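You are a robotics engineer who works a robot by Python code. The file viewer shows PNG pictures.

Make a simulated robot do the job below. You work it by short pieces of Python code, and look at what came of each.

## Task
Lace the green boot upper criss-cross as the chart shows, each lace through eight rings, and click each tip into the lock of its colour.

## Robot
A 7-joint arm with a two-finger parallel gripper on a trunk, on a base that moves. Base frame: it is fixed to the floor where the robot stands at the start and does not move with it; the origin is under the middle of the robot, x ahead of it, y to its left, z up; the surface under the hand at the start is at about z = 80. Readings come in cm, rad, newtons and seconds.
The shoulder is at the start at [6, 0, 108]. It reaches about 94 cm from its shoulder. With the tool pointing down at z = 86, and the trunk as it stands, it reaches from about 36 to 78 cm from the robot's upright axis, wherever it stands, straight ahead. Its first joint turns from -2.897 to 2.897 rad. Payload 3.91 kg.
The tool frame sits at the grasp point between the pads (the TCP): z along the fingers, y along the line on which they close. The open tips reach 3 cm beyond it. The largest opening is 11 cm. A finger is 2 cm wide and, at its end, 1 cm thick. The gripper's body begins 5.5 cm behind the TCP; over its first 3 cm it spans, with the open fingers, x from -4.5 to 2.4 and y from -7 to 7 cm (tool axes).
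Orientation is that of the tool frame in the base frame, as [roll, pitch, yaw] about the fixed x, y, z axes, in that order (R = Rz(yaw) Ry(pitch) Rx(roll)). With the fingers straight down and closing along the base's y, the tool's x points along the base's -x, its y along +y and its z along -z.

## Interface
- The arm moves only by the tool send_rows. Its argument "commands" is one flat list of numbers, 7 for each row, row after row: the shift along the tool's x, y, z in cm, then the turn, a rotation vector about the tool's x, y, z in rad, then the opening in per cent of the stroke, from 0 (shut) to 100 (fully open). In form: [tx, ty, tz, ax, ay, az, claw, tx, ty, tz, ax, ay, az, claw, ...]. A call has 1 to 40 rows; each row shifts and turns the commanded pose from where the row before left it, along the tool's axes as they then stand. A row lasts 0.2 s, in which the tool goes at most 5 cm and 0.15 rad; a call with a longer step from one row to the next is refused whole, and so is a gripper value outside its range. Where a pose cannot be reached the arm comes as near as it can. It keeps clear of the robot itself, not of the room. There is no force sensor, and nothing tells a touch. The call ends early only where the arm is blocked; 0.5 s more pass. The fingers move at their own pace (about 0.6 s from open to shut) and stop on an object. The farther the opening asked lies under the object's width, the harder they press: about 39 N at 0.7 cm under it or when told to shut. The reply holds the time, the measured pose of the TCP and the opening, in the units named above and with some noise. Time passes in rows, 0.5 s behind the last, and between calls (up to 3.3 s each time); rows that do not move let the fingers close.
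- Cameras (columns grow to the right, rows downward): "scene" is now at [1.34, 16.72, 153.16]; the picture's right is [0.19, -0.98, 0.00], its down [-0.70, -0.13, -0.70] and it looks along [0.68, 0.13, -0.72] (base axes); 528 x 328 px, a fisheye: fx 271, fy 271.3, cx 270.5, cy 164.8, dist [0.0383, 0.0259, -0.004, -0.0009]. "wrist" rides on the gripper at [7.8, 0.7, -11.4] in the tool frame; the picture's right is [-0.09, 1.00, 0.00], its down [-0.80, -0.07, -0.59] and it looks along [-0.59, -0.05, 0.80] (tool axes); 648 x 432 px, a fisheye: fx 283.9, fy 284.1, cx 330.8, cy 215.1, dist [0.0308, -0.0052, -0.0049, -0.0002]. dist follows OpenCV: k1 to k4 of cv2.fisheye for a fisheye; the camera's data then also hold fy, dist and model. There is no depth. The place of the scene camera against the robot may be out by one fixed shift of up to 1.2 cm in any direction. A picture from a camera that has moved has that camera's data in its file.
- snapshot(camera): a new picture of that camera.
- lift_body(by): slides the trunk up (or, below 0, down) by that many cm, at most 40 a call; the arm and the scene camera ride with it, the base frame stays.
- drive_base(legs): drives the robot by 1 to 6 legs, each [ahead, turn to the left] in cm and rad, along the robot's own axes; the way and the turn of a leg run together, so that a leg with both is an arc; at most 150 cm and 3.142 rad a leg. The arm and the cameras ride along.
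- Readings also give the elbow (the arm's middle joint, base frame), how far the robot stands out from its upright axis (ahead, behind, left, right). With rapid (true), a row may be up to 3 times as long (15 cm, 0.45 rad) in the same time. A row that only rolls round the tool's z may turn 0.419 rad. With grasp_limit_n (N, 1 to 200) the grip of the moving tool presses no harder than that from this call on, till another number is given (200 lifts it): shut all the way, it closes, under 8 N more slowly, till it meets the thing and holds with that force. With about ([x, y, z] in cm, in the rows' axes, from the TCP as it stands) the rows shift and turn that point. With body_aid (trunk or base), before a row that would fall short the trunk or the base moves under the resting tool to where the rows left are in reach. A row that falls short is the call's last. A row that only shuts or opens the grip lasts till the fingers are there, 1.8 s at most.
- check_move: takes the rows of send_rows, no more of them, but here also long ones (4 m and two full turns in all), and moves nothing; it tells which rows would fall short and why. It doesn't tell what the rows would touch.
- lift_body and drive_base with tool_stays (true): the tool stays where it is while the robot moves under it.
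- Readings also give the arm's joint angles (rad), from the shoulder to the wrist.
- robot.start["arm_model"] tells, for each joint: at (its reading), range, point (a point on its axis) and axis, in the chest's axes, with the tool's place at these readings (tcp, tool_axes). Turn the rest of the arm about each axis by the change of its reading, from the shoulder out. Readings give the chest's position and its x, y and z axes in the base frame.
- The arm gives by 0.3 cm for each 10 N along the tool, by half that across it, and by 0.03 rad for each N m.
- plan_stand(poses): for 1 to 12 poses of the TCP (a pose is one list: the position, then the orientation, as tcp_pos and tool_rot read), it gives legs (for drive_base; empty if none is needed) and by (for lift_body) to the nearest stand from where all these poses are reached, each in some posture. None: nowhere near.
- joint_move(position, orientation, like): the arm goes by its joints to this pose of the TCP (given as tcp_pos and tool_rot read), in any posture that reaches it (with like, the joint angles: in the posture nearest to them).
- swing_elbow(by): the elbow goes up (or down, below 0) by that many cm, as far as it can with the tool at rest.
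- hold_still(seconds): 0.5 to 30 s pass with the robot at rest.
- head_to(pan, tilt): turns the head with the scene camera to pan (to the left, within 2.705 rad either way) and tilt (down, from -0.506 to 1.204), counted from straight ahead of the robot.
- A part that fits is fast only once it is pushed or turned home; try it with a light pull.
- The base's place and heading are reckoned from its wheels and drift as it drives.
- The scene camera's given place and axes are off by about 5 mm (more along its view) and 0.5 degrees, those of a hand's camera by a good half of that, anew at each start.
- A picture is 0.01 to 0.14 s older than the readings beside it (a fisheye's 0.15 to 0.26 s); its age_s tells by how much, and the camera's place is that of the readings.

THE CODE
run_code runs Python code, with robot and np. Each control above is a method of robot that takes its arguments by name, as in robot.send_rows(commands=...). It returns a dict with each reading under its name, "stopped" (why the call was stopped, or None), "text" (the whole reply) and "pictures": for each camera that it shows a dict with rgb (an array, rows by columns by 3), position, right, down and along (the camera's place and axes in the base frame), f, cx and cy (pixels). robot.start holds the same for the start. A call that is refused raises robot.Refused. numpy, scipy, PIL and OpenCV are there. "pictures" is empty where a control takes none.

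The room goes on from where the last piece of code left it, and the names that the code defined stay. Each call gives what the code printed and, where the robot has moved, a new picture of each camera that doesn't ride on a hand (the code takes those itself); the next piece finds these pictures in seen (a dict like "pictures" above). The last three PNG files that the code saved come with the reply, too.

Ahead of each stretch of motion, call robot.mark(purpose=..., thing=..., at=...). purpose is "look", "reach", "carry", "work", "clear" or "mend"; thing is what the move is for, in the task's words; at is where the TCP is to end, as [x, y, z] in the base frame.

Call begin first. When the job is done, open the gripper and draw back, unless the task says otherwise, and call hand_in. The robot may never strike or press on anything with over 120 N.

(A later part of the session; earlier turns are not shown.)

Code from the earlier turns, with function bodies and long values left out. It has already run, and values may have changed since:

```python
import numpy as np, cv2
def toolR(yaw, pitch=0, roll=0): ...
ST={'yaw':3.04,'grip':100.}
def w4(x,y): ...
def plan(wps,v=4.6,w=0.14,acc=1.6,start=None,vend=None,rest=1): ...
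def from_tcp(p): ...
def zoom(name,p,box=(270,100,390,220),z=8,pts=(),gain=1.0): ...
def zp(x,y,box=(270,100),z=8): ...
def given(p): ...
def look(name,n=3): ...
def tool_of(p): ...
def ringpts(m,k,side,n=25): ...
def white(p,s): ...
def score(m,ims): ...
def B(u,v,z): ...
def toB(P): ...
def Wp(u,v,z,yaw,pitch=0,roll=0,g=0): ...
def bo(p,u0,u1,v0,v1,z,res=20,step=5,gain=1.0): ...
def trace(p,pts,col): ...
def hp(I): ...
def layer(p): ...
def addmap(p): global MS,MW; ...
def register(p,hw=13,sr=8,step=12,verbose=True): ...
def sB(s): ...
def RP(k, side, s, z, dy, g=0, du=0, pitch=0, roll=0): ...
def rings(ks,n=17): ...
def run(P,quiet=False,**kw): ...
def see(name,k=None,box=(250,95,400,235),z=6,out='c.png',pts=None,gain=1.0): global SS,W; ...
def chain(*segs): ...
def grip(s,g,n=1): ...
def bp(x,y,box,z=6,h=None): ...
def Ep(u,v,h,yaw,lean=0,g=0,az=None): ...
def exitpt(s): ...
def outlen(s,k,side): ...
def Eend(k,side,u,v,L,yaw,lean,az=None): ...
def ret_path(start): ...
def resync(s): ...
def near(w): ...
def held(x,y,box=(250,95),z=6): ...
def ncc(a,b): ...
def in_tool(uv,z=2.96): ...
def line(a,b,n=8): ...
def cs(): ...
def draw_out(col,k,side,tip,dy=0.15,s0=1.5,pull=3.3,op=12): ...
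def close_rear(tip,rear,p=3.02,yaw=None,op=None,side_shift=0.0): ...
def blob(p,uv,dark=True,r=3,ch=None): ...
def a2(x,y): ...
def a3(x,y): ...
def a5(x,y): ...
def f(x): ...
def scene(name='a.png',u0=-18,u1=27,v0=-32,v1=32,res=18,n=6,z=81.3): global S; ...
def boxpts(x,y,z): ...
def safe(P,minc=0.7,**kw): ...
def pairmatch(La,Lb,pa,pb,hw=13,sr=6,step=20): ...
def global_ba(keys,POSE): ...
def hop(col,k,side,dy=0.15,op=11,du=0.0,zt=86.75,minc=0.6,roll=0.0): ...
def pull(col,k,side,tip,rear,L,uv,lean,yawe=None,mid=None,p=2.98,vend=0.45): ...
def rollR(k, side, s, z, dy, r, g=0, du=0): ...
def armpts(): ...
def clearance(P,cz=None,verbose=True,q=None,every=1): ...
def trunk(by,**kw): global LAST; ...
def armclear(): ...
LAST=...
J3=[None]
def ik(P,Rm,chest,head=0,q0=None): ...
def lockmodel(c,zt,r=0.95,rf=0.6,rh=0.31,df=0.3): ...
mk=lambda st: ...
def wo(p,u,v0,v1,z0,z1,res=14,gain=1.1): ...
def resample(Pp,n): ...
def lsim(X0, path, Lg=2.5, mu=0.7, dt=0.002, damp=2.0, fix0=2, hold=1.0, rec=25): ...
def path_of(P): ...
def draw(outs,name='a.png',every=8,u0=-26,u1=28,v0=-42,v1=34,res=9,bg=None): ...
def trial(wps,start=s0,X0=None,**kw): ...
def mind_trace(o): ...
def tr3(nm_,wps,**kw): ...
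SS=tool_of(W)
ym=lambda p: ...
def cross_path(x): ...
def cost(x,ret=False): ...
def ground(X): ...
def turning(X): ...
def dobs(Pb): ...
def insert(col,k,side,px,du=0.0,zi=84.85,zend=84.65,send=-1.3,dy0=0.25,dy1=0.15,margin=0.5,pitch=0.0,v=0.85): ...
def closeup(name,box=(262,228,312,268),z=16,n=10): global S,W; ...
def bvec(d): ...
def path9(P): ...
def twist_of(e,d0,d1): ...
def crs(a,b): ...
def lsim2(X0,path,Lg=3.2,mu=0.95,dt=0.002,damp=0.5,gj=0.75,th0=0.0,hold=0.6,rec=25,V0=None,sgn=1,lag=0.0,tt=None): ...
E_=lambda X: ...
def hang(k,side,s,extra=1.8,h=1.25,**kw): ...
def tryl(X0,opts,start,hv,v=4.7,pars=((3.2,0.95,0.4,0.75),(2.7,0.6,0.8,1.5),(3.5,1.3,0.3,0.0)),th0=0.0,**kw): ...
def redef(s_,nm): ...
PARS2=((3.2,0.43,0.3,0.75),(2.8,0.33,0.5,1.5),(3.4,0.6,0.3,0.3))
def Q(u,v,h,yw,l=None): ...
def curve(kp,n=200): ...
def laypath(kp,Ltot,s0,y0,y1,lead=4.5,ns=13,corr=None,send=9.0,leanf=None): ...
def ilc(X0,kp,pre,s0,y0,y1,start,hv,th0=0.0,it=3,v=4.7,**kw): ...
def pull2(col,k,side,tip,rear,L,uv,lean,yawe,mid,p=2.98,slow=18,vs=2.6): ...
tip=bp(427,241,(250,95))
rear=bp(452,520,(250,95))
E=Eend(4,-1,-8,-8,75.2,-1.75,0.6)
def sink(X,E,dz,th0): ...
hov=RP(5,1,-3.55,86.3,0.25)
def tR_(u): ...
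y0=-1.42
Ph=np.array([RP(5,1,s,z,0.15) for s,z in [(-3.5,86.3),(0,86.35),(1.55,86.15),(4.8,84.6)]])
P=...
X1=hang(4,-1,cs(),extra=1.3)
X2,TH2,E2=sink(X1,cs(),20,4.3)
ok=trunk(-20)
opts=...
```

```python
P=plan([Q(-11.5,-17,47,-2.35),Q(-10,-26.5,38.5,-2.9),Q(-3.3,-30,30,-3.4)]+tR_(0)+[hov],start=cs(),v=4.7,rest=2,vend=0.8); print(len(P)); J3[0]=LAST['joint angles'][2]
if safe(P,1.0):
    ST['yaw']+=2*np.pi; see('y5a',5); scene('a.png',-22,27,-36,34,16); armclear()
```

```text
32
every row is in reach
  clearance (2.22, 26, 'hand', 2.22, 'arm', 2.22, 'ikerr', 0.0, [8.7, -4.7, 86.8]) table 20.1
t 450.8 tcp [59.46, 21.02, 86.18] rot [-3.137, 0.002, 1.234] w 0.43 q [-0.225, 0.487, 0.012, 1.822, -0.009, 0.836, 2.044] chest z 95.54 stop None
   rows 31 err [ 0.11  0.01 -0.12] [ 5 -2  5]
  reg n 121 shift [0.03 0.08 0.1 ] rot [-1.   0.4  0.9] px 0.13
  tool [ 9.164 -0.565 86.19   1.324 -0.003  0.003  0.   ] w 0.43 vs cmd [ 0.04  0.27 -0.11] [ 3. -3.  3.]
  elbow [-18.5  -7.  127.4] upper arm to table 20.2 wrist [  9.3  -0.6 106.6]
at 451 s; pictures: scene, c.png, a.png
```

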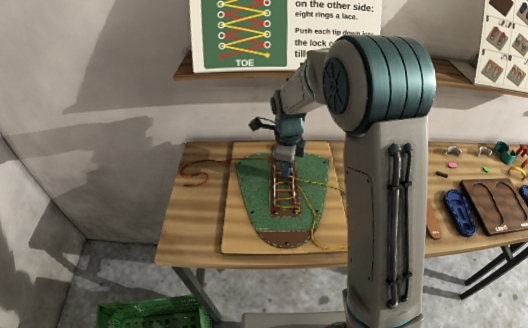

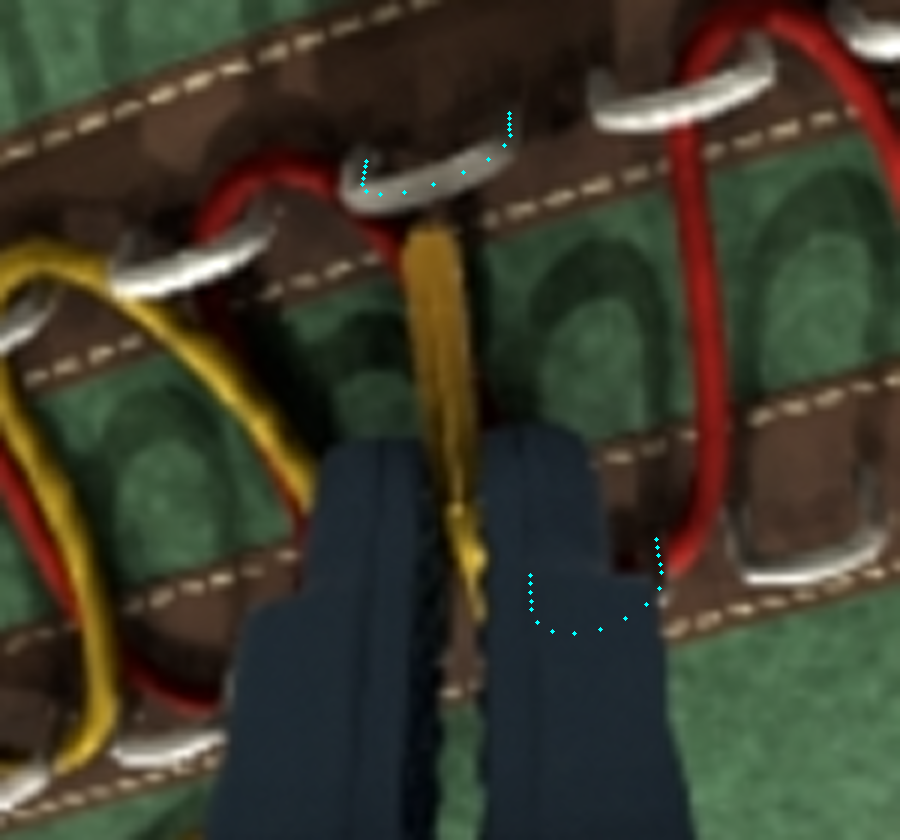

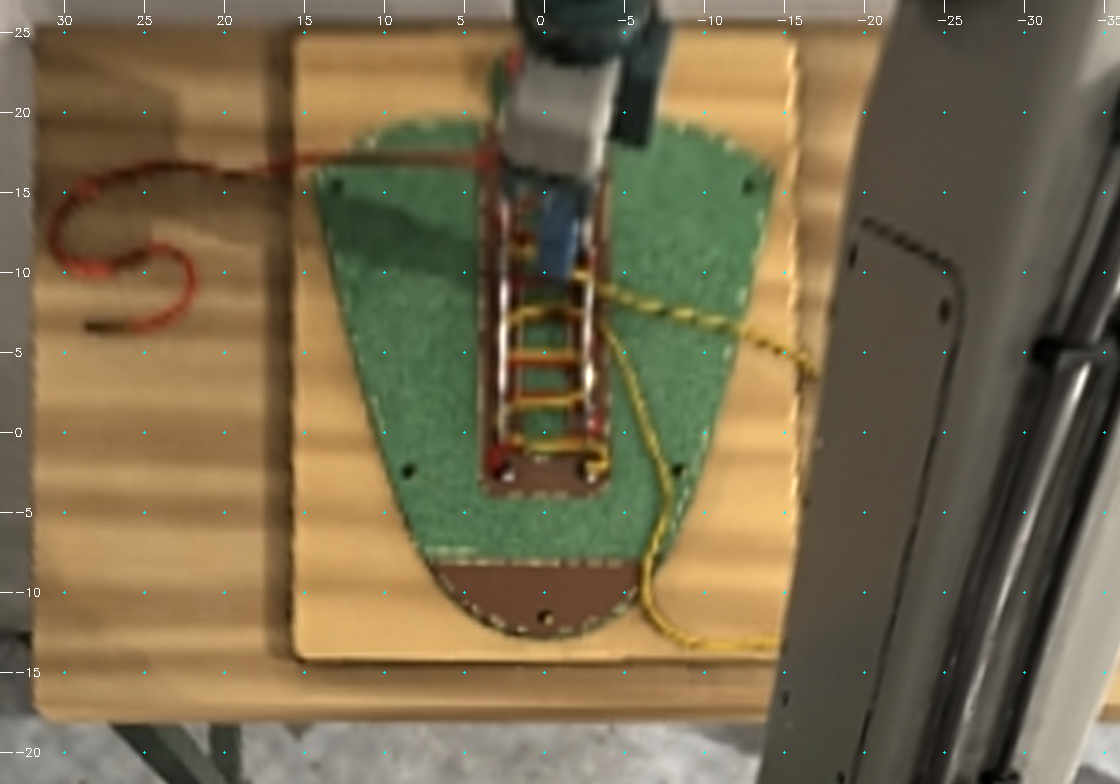

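```python
J3[0]=LAST['joint angles'][2]
t=held(430,226); insert('yellow',5,1,t[0],zi=84.85,zend=84.62)
e=toB(SS[:3]+toolR(*SS[3:6])@[t[0],t[1],2.96]); print('tip end',e)
```

```text
held tip [3.064 0.006 2.96 ]
  clearance (2.3, 0, 'hand', 2.31, 'arm', 2.3, 'ikerr', 0.0, [9.2, -0.6, 86.2]) table 20.1
t 452.3 tcp [60.17, 22.99, 84.69] rot [3.14, 0.005, 1.323] w 0.43 q [-0.246, 0.531, 0.03, 1.801, -0.026, 0.812, 2.004] chest z 95.55 stop None
   rows 7 err [-0.06 -0.1   0.07] [-6 -5 -2]
  reg n 98 shift [-0.02  0.14  0.08] rot [-0.5 -0.8 -1.9] px 0.14
  tool [ 9.699  1.327 84.651  1.416 -0.003 -0.     0.   ] w 0.43 vs cmd [-0.11  0.01  0.03] [-5. -3. -0.]
tip end [10.177  4.344 81.682]
at 452 s; pictures: scene, c.png
```

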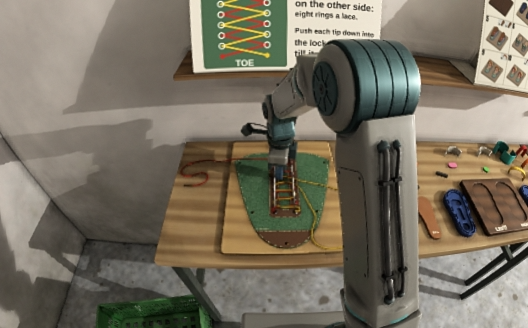

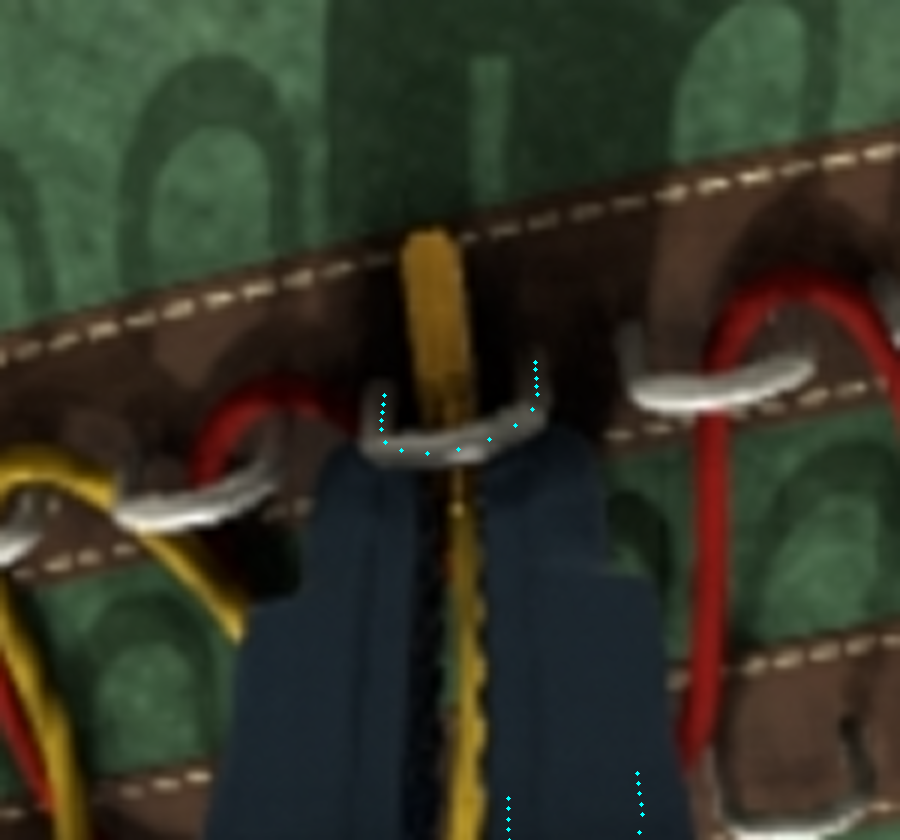

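```python
hop('yellow',5,1,zt=86.4)
```

```text
clearance (1.51, 4, 'hand', 1.67, 'arm', 1.51, 'ikerr', 0.0, [10.1, 3.5, 86.3]) table 20.1
t 454.6 tcp [60.81, 25.73, 86.32] rot [3.14, -0.001, 1.324] w 1.43 q [-0.295, 0.529, 0.033, 1.745, -0.021, 0.866, 2.049] chest z 95.54 stop None
   rows 9 err [-0.1  -0.13  0.12] [-5  1 -2]
  reg n 107 shift [-0.06  0.28  0.03] rot [ 0.  -0.7 -1.5] px 0.17
  tool [10.068  4.185 86.264  1.415  0.001 -0.    13.   ] w 1.43 vs cmd [-0.16  0.05  0.06] [-6.  1. -0.]
at 455 s; pictures: scene, c.png
```

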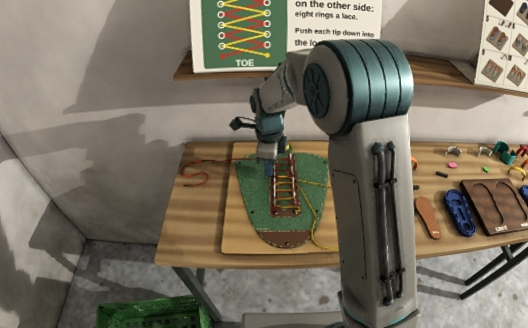

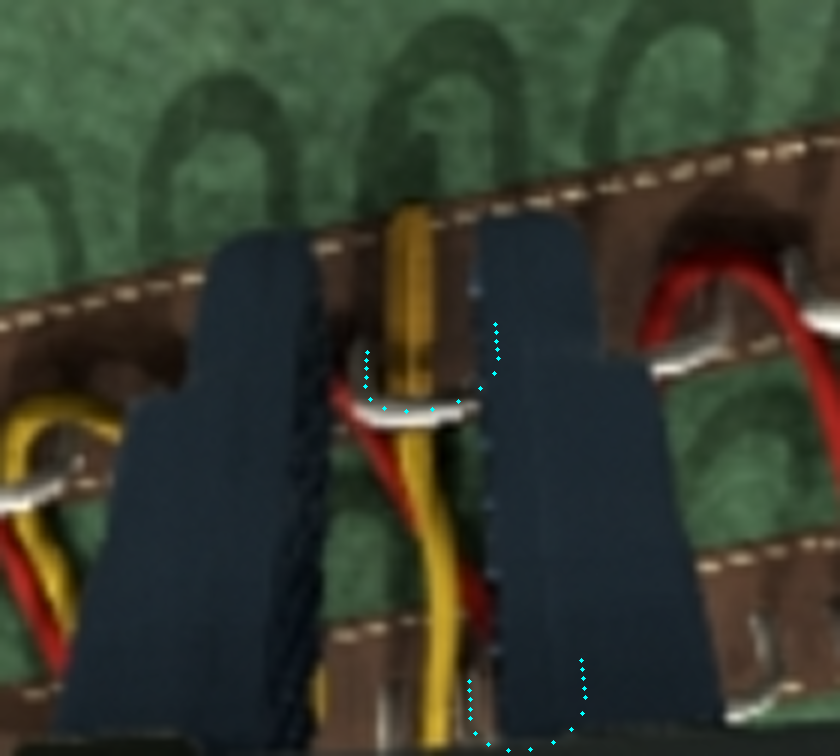

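```python
t=bp(411,205,(260,130)); print(t); draw_out('yellow',5,1,t,s0=1.6,op=11)
```

```text
[10.208  4.346 81.36 ]
sticks out 1.77 du -0.04 back 2.83
t 459.4 tcp [61.03, 26.06, 84.24] rot [3.14, 0.003, 1.332] w 1.21 q [-0.311, 0.567, 0.023, 1.744, -0.021, 0.831, 2.047] chest z 95.54 stop None
   rows 17 err [-0.   -0.3  -0.18] [ 3 -3 -2]
  reg n 88 shift [0.04 0.22 0.13] rot [-0.2 -0.2 -1.3] px 0.14
  tool [10.374  4.617 84.342  1.424 -0.002  0.    11.   ] w 1.21 vs cmd [ 0.07 -0.03 -0.08] [ 3. -2.  0.]
at 459 s; pictures: scene, c.png
```

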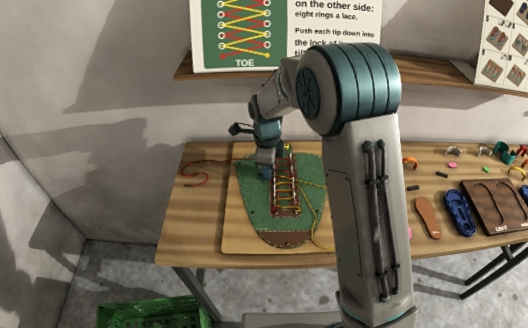

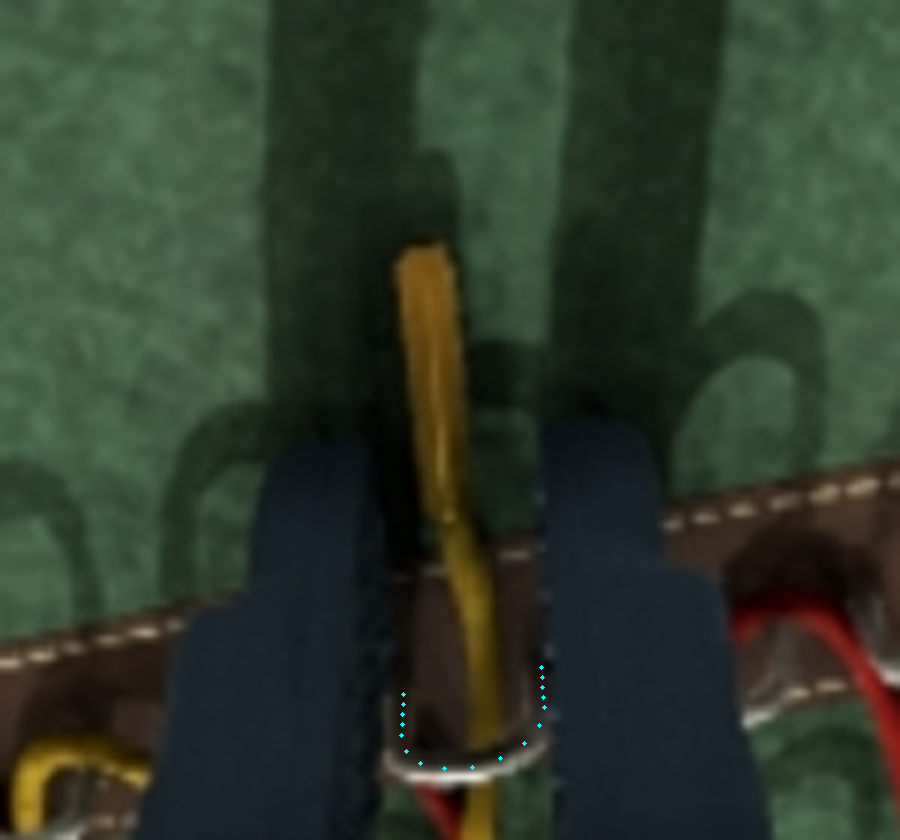

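```python
tip=bp(423,244,(250,95)); rear=bp(450,520,(250,95)); print(tip,rear,np.linalg.norm(tip-rear))
J3[0]=0.0
for uv,l in [((-9,17),0.6),((-9,17),0.45),((-10,20),0.5),((-8,18),0.4),((-8,14),0.4),((-11,22),0.55)]:
    E=Eend(5,1,uv[0],uv[1],68.4,1.75,l); q,e,pts=ik(E[:3],toolR(*E[3:6]),np.array([4.5,15.42,95.5]),-0.105,np.array([-0.5,-0.2,0.0,1.2,0,0.9,2.0])); print(uv,l,q.round(2),round(e,2),toB(pts[3]).round(1))
for cz in (73,76,80,85): clearance(np.array([RP(6,-1,s,z,0.15) for s,z in [(-3.5,86.2),(0,86.15),(1.55,85.95),(4.8,84.6)]]),cz=cz,q=np.array([-0.2,0.6,0,1.7,0,0.8,-1.5]))
for cz in (68,71,73,76): clearance(np.array([RP(7,1,s,z,0.15) for s,z in [(-3.5,86.2),(0,86.15),(1.55,85.95),(4.8,84.6)]]),cz=cz,q=np.array([-0.2,0.6,0,1.7,0,0.8,2.0]))
for cz in (68,71,73,76): clearance(np.array([RP(8,-1,s,z,0.15) for s,z in [(-3.5,86.2),(0,86.15),(1.55,85.95),(4.8,84.6)]]),cz=cz,q=np.array([-0.2,0.6,0,1.7,0,0.8,-1.5]))
```

```text
[10.723  7.482 81.36 ] [10.266  4.623 81.36 ] 2.8954676030406037
(-9, 17) 0.6 [-0.8   0.27  0.    0.22 -0.02  2.01  2.17] 2.42 [-29.2  -1.7 131.1]
(-9, 17) 0.45 [-0.81  0.23 -0.02  0.36 -0.    2.01  2.17] 5.12 [-30.3  -2.8 131.6]
(-10, 20) 0.5 [-0.87  0.28 -0.01  0.29 -0.    2.01  2.23] 3.83 [-29.7  -0.9 131. ]
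(-8, 18) 0.4 [-0.8   0.25 -0.02  0.36 -0.    2.01  2.17] 6.48 [-29.7  -2.3 131.4]
(-8, 14) 0.4 [-0.74  0.19 -0.02  0.42 -0.    2.01  2.1 ] 6.41 [-30.9  -4.4 132.1]
(-11, 22) 0.55 [-0.91  0.32  0.    0.22 -0.02  2.01  2.28] 2.54 [-29.3   0.6 130.4]
  clearance (1.11, 1, 'hand', 1.11, 'arm', 1.11, 'ikerr', 0.0, [12.5, -2.6, 86.2]) table 9.9
  clearance (1.06, 1, 'hand', 1.11, 'arm', 1.06, 'ikerr', 0.0, [12.5, -2.6, 86.2]) table 11.1
  clearance (0.86, 1, 'hand', 1.11, 'arm', 0.86, 'ikerr', 0.0, [12.5, -2.6, 86.2]) table 12.7
  clearance (0.61, 1, 'hand', 1.11, 'arm', 0.61, 'ikerr', 0.0, [12.5, -2.6, 86.2]) table 14.8
  clearance (0.99, 0, 'hand', 1.05, 'arm', 0.99, 'ikerr', 0.0, [14.5, -0.9, 86.2]) table 3.9
  clearance (0.81, 0, 'hand', 1.05, 'arm', 0.81, 'ikerr', 0.0, [14.5, -0.9, 86.2]) table 6.0
  clearance (0.69, 0, 'hand', 1.05, 'arm', 0.69, 'ikerr', 0.0, [14.5, -0.9, 86.2]) table 7.2
  clearance (0.46, 1, 'hand', 1.1, 'arm', 0.46, 'ikerr', 0.0, [15.0, 2.6, 86.2]) table 9.0
  clearance (1.05, 0, 'hand', 1.05, 'arm', 1.05, 'ikerr', 0.0, [17.0, 0.9, 86.2]) table 3.8
  clearance (0.81, 0, 'hand', 1.05, 'arm', 0.81, 'ikerr', 0.0, [17.0, 0.9, 86.2]) table 5.8
  clearance (0.56, 0, 'hand', 1.05, 'arm', 0.56, 'ikerr', 0.0, [17.0, 0.9, 86.2]) table 7.0
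  clearance (0.15, 1, 'hand', 1.1, 'arm', 0.15, 'ikerr', 0.0, [17.5, -2.6, 86.2]) table 8.8
at 459 s; pictures: none, as the robot has not moved
```

```python
for uv,l in [((-9,17),0.8),((-9,17),0.9),((-10,20),0.8),((-10,20),0.9),((-8,18),0.85),((-11,22),0.8),((-11,14),0.75),((-11,17),0.75)]:
    E=Eend(5,1,uv[0],uv[1],68.4,1.75,l); q,e,pts=ik(E[:3],toolR(*E[3:6]),np.array([4.5,15.42,95.5]),-0.105,np.array([-0.5,-0.2,0.0,1.2,0,0.9,2.0])); print(uv,l,q.round(2),round(e,2),toB(pts[3]).round(1))
E=Eend(5,1,-9,18,68.4,1.75,0.9)
X1=hang(5,1,E,extra=1.6); print(np.linalg.norm(np.diff(X1,axis=0),axis=1).sum())
X2,TH2,E2=sink(X1,E,23,-1.8); print(X2[:28:2].round(1),TH2,toB(exitpt(E2)))
hov=RP(6,-1,-3.55,86.15,0.25); hov[3]+=2*np.pi
def Q(u,v,h,yw,l=None): return Ep(u,v,h,yw,min(1.1,max(0,(h-5)/85)) if l is None else l)
tl=[Q(5,20.5,12,4.2,0.35),Q(8.5,12.5,3.6,4.7,0.12),Q(10.8,5.3,2.2,4.92,0)]
opts={'a':[Q(-7,26,34,2.45,0.75),Q(-2,30,27,3.05,0.62),Q(3,27.5,20,3.65,0.5)]+tl,
      'b':[Q(-8,25,35,2.45,0.75),Q(-3,29.5,28,3.05,0.62),Q(2.5,27.5,20.5,3.65,0.5)]+tl}
tryl(X2,opts,E2,hov,pars=PARS2,th0=TH2)
```

```text
(-9, 17) 0.8 [-0.81  0.08  0.    0.58 -0.02  1.69  2.17] 0.0 [-34.3  -6.8 133.1]
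(-9, 17) 0.9 [-0.81 -0.05  0.    0.82 -0.03  1.47  2.18] 0.0 [-37.7 -10.3 133.6]
(-10, 20) 0.8 [-0.87  0.07  0.    0.64 -0.02  1.63  2.24] 0.0 [-34.7  -6.6 133.1]
(-10, 20) 0.9 [-0.87 -0.05  0.    0.86 -0.02  1.43  2.24] 0.0 [-37.7 -10.  133.6]
(-8, 18) 0.85 [-0.81  0.05  0.    0.65 -0.02  1.59  2.17] 0.0 [-34.9  -7.4 133.2]
(-11, 22) 0.8 [-0.91  0.06  0.    0.7  -0.02  1.59  2.29] 0.0 [-35.2  -6.8 133.2]
(-11, 14) 0.75 [-0.79  0.03  0.    0.6  -0.02  1.77  2.15] 0.0 [-35.5  -8.2 133.4]
(-11, 17) 0.75 [-0.84  0.07  0.    0.58 -0.02  1.75  2.21] 0.0 [-34.7  -6.9 133.2]
73.0163573039198
[[ 10.    2.   81.6]
 [  9.6   4.4  81.5]
 [  8.    6.3  81.3]
 [  6.    7.7  81.3]
 [  4.    9.2  81.3]
 [  2.   10.6  81.3]
 [ -0.1  12.   81.3]
 [ -2.1  13.4  81.3]
 [ -4.2  14.7  81.3]
 [ -6.2  16.1  80.8]
 [ -8.3  17.3  80.2]
 [-10.3  18.7  80.3]
 [-12.   19.9  81.6]
 [-12.6  20.4  84. ]] -1.4747838999861462 [ -9.     18.    123.228]
a 31 [(-0.92, -0.1, 6.2), (-0.92, 0.2, 6.1), (-0.92, -0.3, 6.2)]
b 31 [(-0.92, -0.0, 6.2), (-0.92, 0.3, 6.1), (-0.92, -0.2, 6.2)]
at 459 s; pictures: a.png
```

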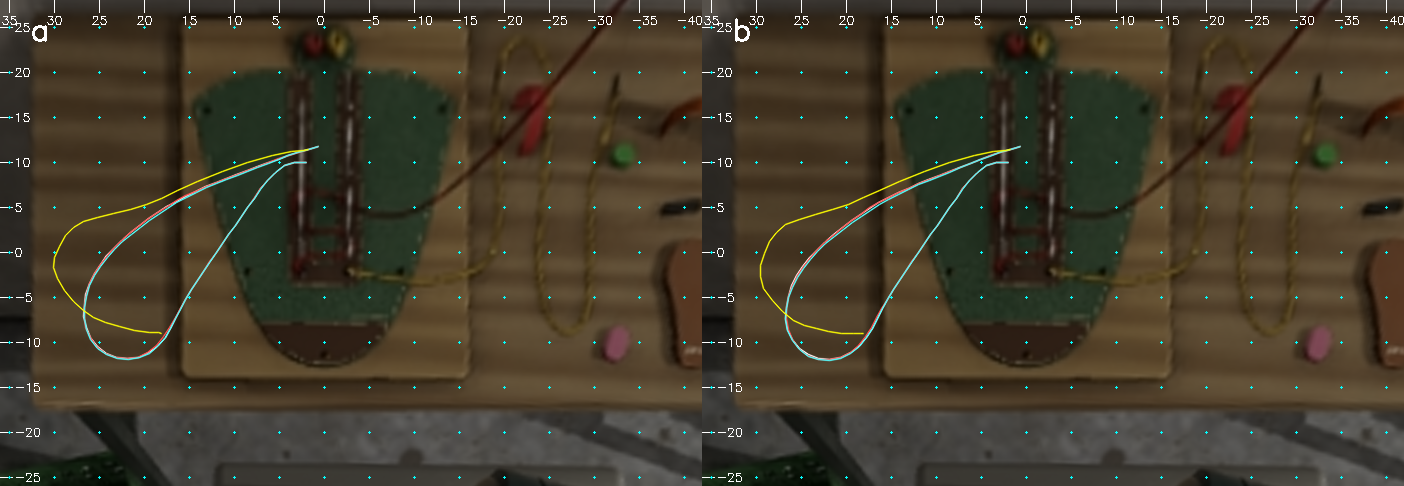

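```python
y0=1.42
P=pull2('yellow',5,1,tip,rear,68.4,(-9,16),0.88,1.75,[Ep(9.7,7.5,0.8,y0),Ep(5.8,12,3.8,y0+0.04,0.1),Ep(-2,15.5,22,1.58,0.45)]); print(len(P)); J3[0]=LAST['joint angles'][2]
if safe(P): closeup('y5e',(255,160,315,220),14); armclear()
```

```text
grip at [10.252  4.54  84.31   1.412  0.     0.    11.   ]
32
every row is in reach
  clearance (2.54, 0, 'hand', 3.28, 'arm', 2.54, 'ikerr', 0.0, [10.4, 4.6, 84.4]) table 20.1
t 466.2 tcp [40.68, 38.56, 148.85] rot [2.342, -0.422, 1.842] w 0.45 q [-0.557, -0.063, 0.19, 0.817, 0.016, 1.504, 2.133] chest z 95.53 stop None
   rows 31 err [-0.12 -0.33 -0.1 ] [ 3 -2 -3]
  elbow [-38.4 -10.2 133.7] upper arm to table 20.2 wrist [-22.8   4.3 161.8]
at 468 s; pictures: scene, a.png, b.png
```

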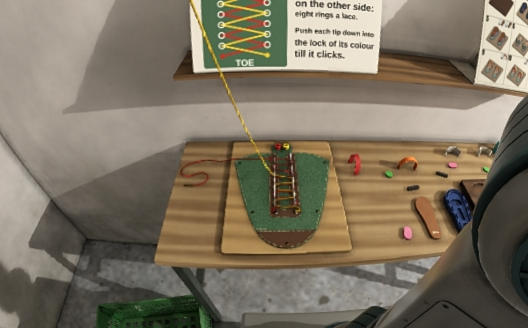

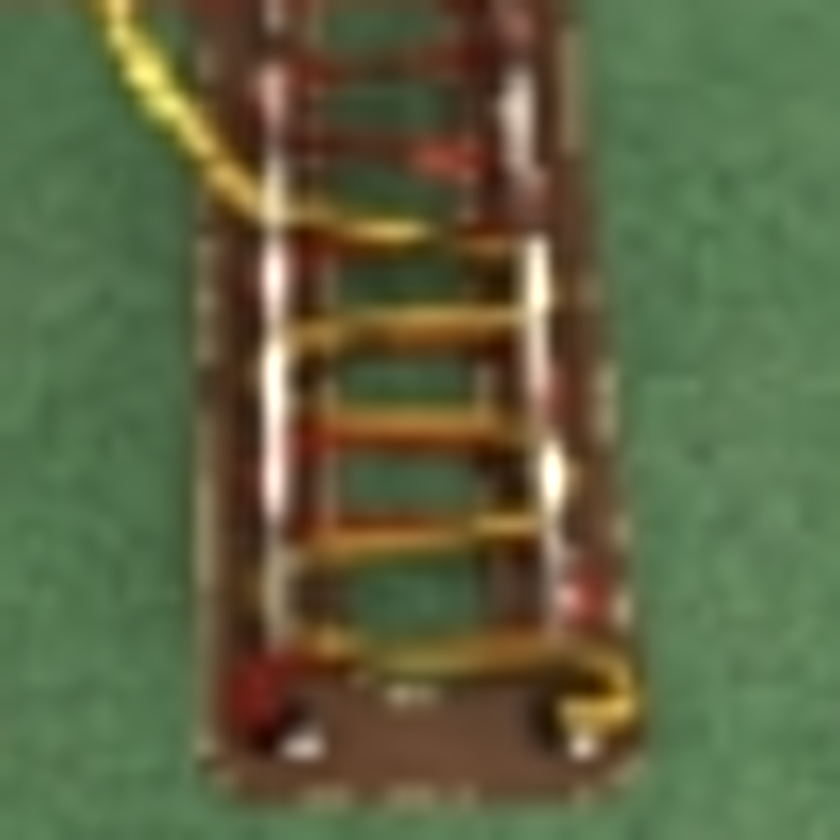

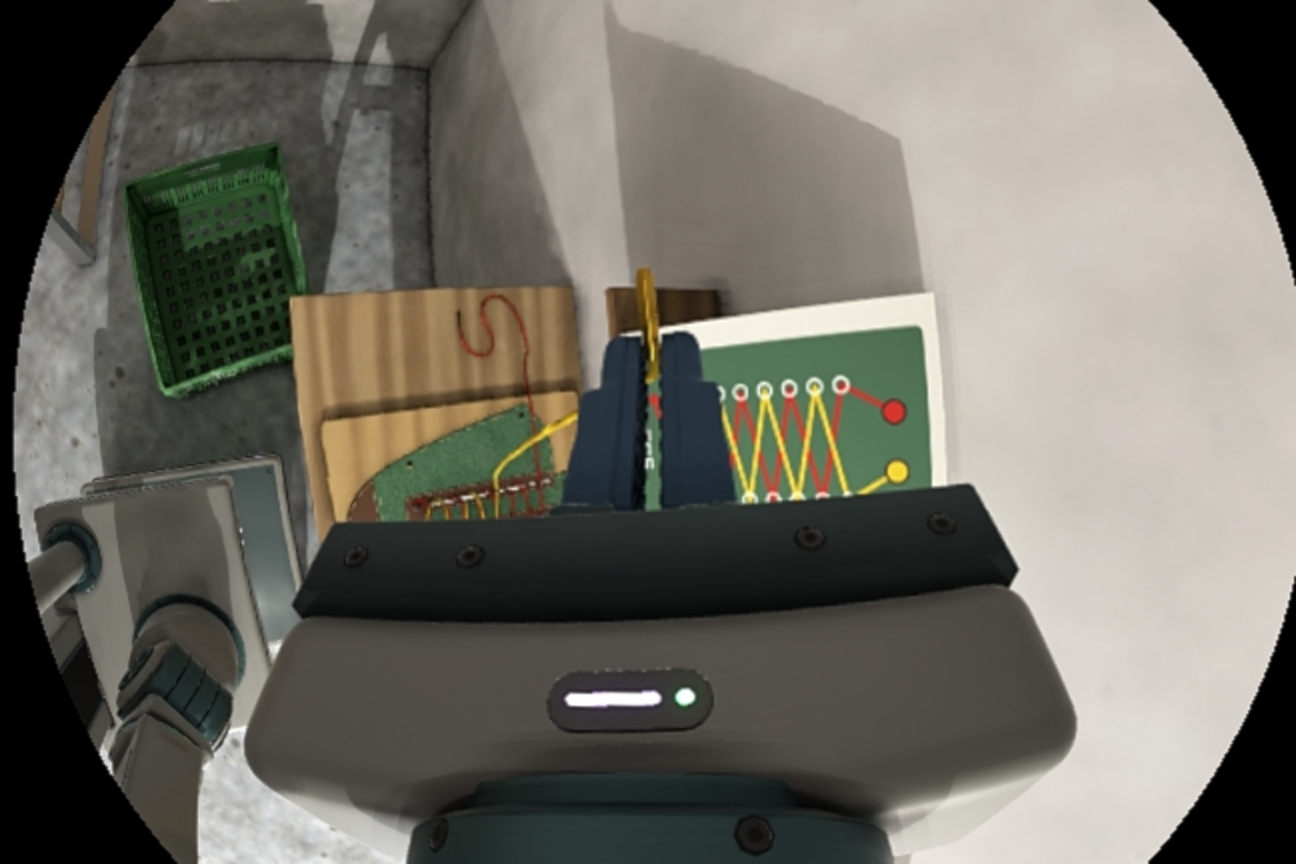

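```python
robot.mark(purpose='carry',thing='yellow lace tip to the sixth right ring',at=list(hov[:3]))
X1=hang(5,1,cs(),extra=1.6); X2,TH2,E2=sink(X1,cs(),22,-1.8)
ok=trunk(-22); print(ok); scene('b.png',-22,27,-36,34,16)
tl=[Q(3.5,20,12,4.2,0.33),Q(8.0,12.5,3.6,4.7,0.12),Q(10.8,5.3,2.2,4.92,0)]
opts={'a':[Q(-9,24,35,2.45,0.75),Q(-4.5,29,28,3.05,0.6),Q(0.5,27,20.5,3.65,0.47)]+tl,
      'b':[Q(-10,23,36,2.45,0.75),Q(-6,28.5,29,3.05,0.6),Q(-0.5,27,21,3.65,0.47)]+tl}
tryl(X2,opts,cs(),hov,pars=PARS2,th0=TH2)
```

```text
t 471.1 tcp [40.69, 38.62, 126.91] rot [2.34, -0.421, 1.84] w 0.45 q [-0.569, -0.059, 0.18, 0.812, 0.012, 1.506, 2.135] chest z 73.6 stop None
True
a 31 [(-0.92, 1.2, 6.2), (-0.92, 1.7, 6.2), (-0.92, 1.0, 6.2)]
b 31 [(-0.92, 1.5, 6.2), (-0.92, 2.2, 6.2), (-0.92, 1.4, 6.2)]
at 472 s; pictures: scene, b.png, a.png
```

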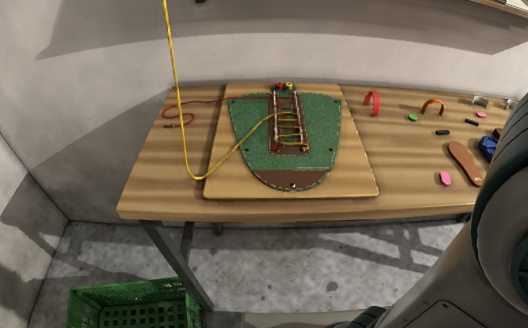

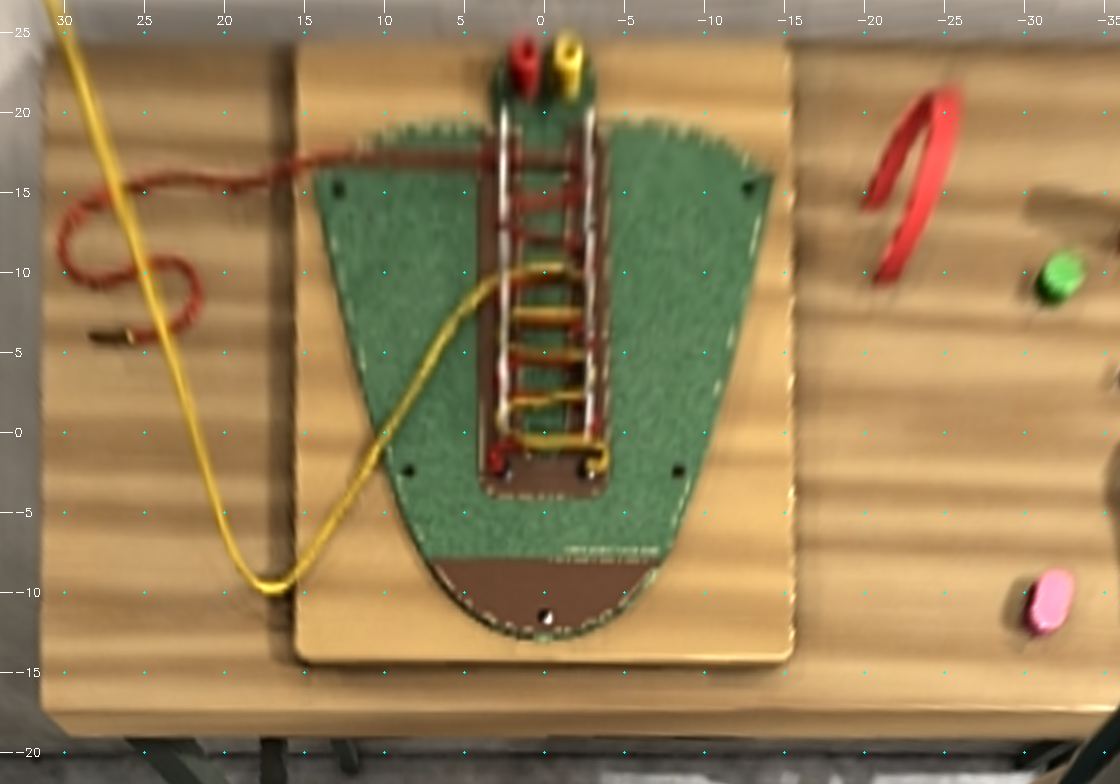

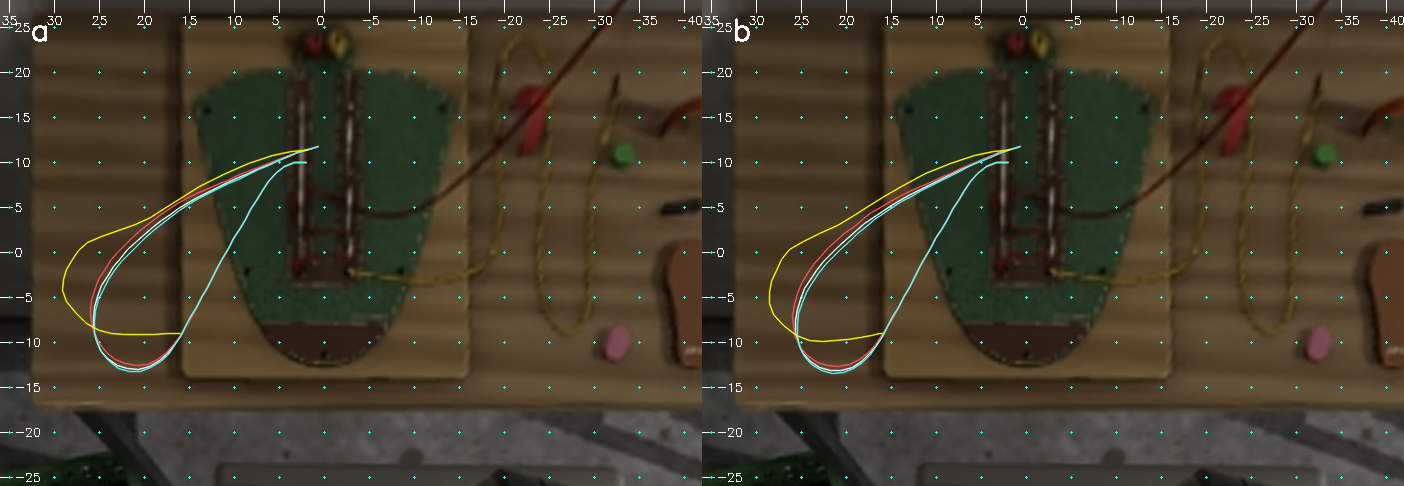

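```python
P=plan(opts['a']+[hov],start=cs(),v=4.7,rest=2,vend=0.7); print(len(P)); J3[0]=LAST['joint angles'][2]
if safe(P,0.9):
    ST['yaw']-=2*np.pi; see('y6a',6); scene('a.png',-22,27,-36,34,16); armclear()
```

```text
33
every row is in reach
  clearance (1.25, 30, 'hand', 1.25, 'arm', 1.25, 'ikerr', 0.0, [11.6, 0.8, 86.2]) table 10.2
t 478.5 tcp [61.97, 22.15, 85.99] rot [-3.14, 0.001, -1.411] w 0.45 q [-0.058, 0.367, 0.267, 1.358, -0.093, 1.426, -1.517] chest z 73.6 stop None
   rows 32 err [-0.02 -0.3  -0.16] [ 2 -1  2]
  reg n 106 shift [-0.02 -0.02 -0.05] rot [-0.6  1.1 -0.2] px 0.05
  tool [11.523  0.588 85.96  -1.32  -0.002  0.004  0.   ] w 0.45 vs cmd [-0.1  -0.25 -0.19] [ 1. -2.  4.]
  elbow [-22.2  -9.8 107.8] upper arm to table 10.3 wrist [ 11.4   0.5 106.5]
at 479 s; pictures: scene, c.png, a.png
```

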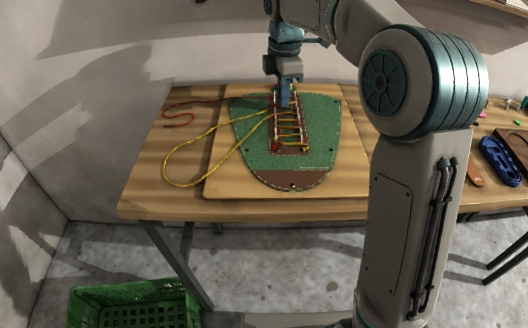

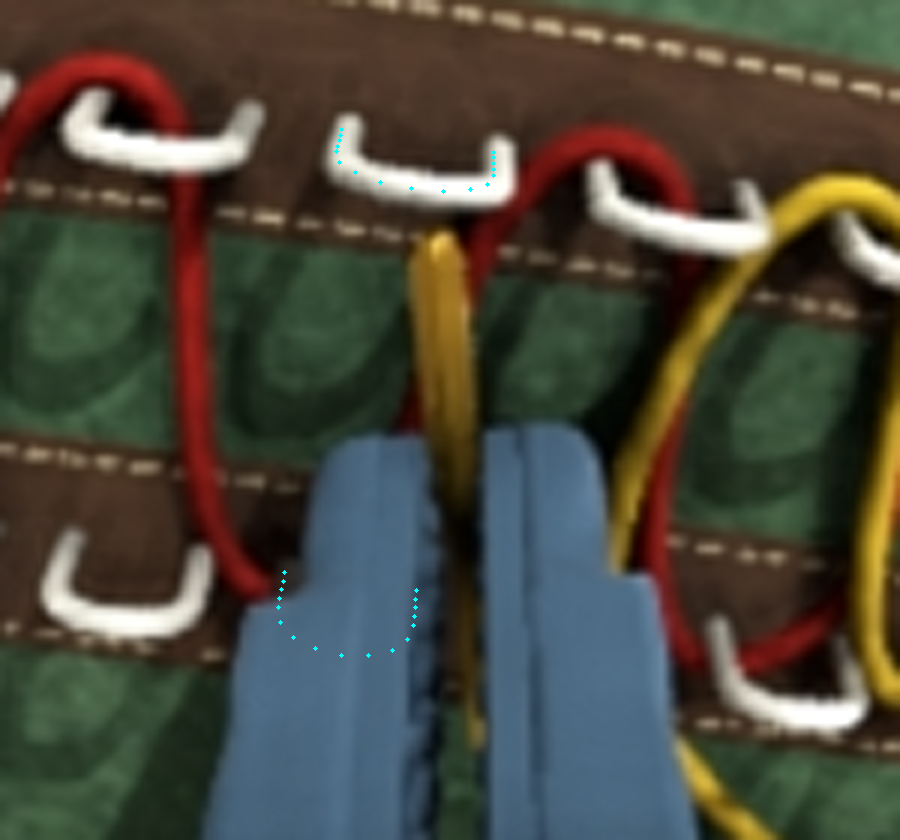

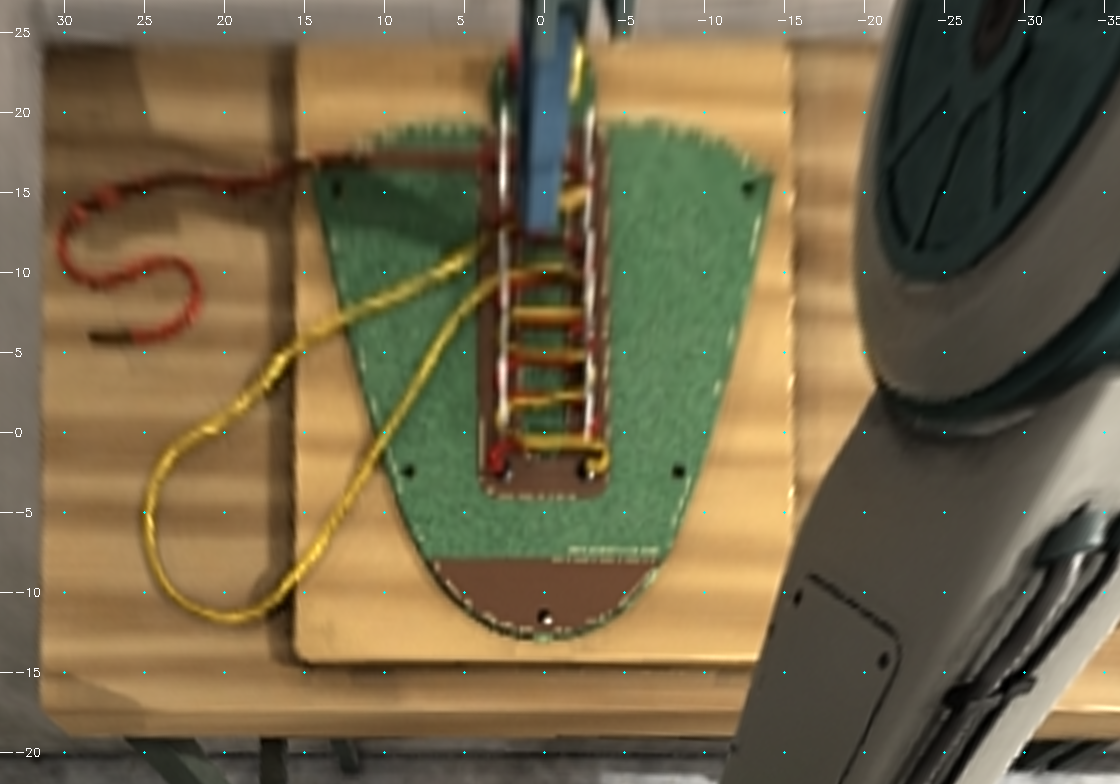

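```python
J3[0]=LAST['joint angles'][2]
t=held(434,229); insert('yellow',6,-1,t[0],zi=84.92,zend=84.66)
e=toB(SS[:3]+toolR(*SS[3:6])@[t[0],t[1],2.96]); print('tip end',e)
```

```text
held tip [3.032 0.039 2.96 ]
  clearance (1.48, 0, 'hand', 1.48, 'arm', 1.48, 'ikerr', 0.0, [11.5, 0.6, 86.0]) table 10.0
t 480.0 tcp [62.55, 20.1, 84.65] rot [3.139, 0.003, -1.511] w 0.45 q [-0.035, 0.38, 0.241, 1.374, -0.086, 1.398, -1.461] chest z 73.6 stop None
   rows 7 err [ 0.08 -0.14 -0.01] [ 2 -3 -3]
  reg n 138 shift [-0.13  0.07  0.03] rot [-0.3 -0.1 -1.6] px 0.06
  tool [12.348 -1.377 84.666 -1.421 -0.003  0.     0.   ] w 0.45 vs cmd [ 0.04 -0.06  0.01] [-0. -3.  0.]
tip end [12.761 -4.372 81.697]
at 480 s; pictures: scene, c.png
```

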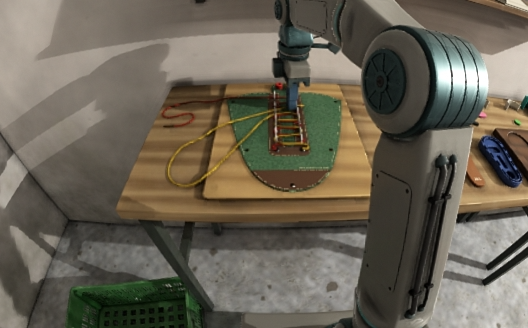

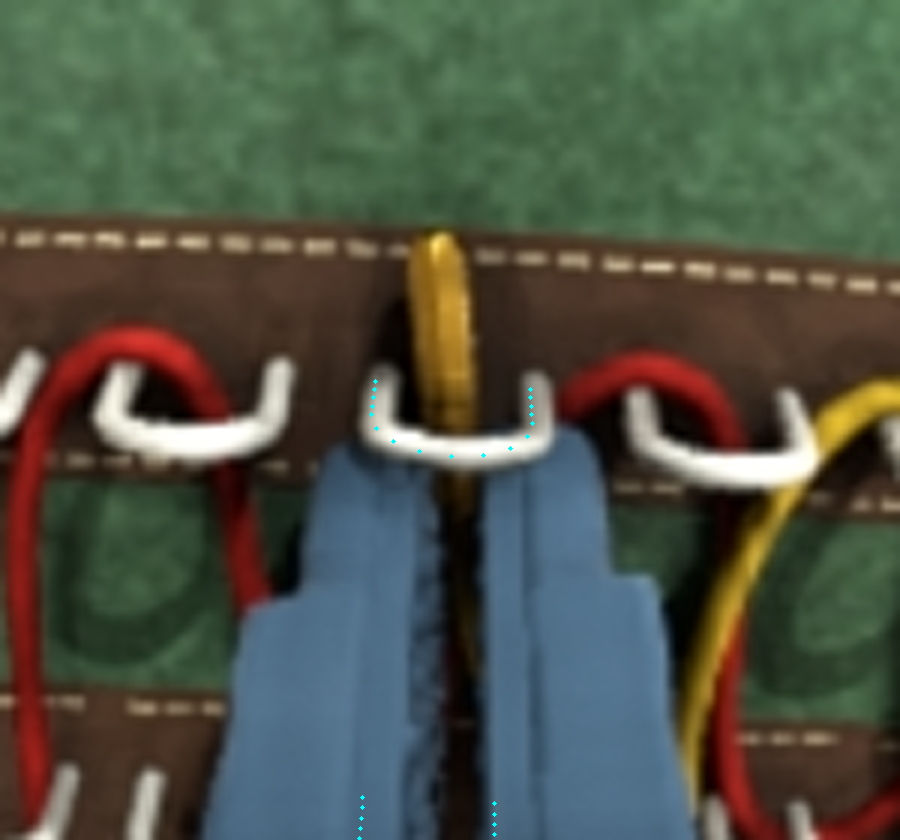

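```python
hop('yellow',6,-1,zt=86.2)
```

```text
clearance (1.06, 3, 'hand', 1.06, 'arm', 1.06, 'ikerr', 0.0, [12.5, -2.4, 86.2]) table 10.0
t 482.2 tcp [62.89, 17.31, 86.0] rot [3.139, 0.003, -1.511] w 1.45 q [0.009, 0.375, 0.229, 1.344, -0.08, 1.431, -1.52] chest z 73.6 stop None
   rows 9 err [ 0.25 -0.09  0.  ] [ 2 -3 -3]
  reg n 154 shift [-0.03  0.04  0.1 ] rot [-0.2 -1.3  0.2] px 0.06
  tool [12.744 -4.142 85.956 -1.42  -0.004  0.001 13.   ] w 1.45 vs cmd [ 0.01 -0.01 -0.04] [ 1. -4.  1.]
at 482 s; pictures: scene, c.png
```

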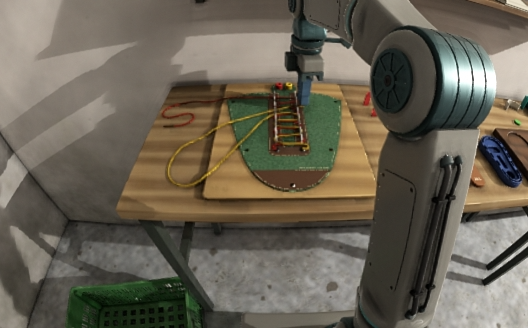

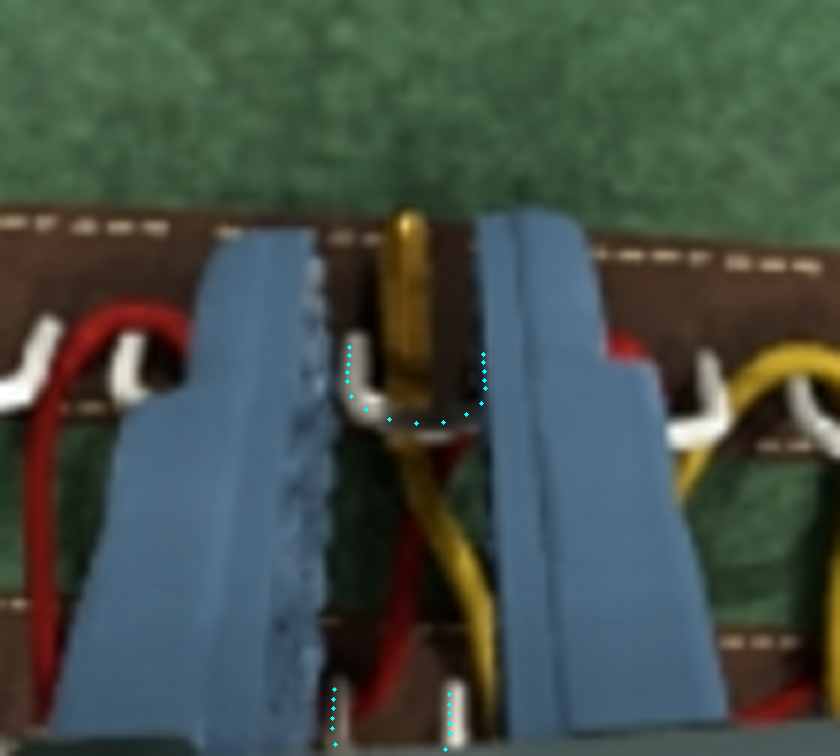

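```python
t=bp(405,210,(260,130)); print(t); draw_out('yellow',6,-1,t,s0=1.6,op=11)
```

```text
[12.73  -4.406 81.36 ]
sticks out 1.83 du -0.03 back 2.77
t 486.5 tcp [62.8, 16.81, 84.51] rot [3.139, -0.003, -1.513] w 1.25 q [0.017, 0.38, 0.227, 1.379, -0.086, 1.395, -1.527] chest z 73.6 stop None
   rows 17 err [ 0.13 -0.01  0.09] [ 0  3 -3]
  reg n 136 shift [0.02 0.02 0.11] rot [-0.3  0.1 -4. ] px 0.06
  tool [12.86  -4.746 84.538 -1.421  0.003 -0.    11.   ] w 1.25 vs cmd [ 0.04 -0.04  0.12] [-0.  3. -0.]
at 487 s; pictures: scene, c.png
```

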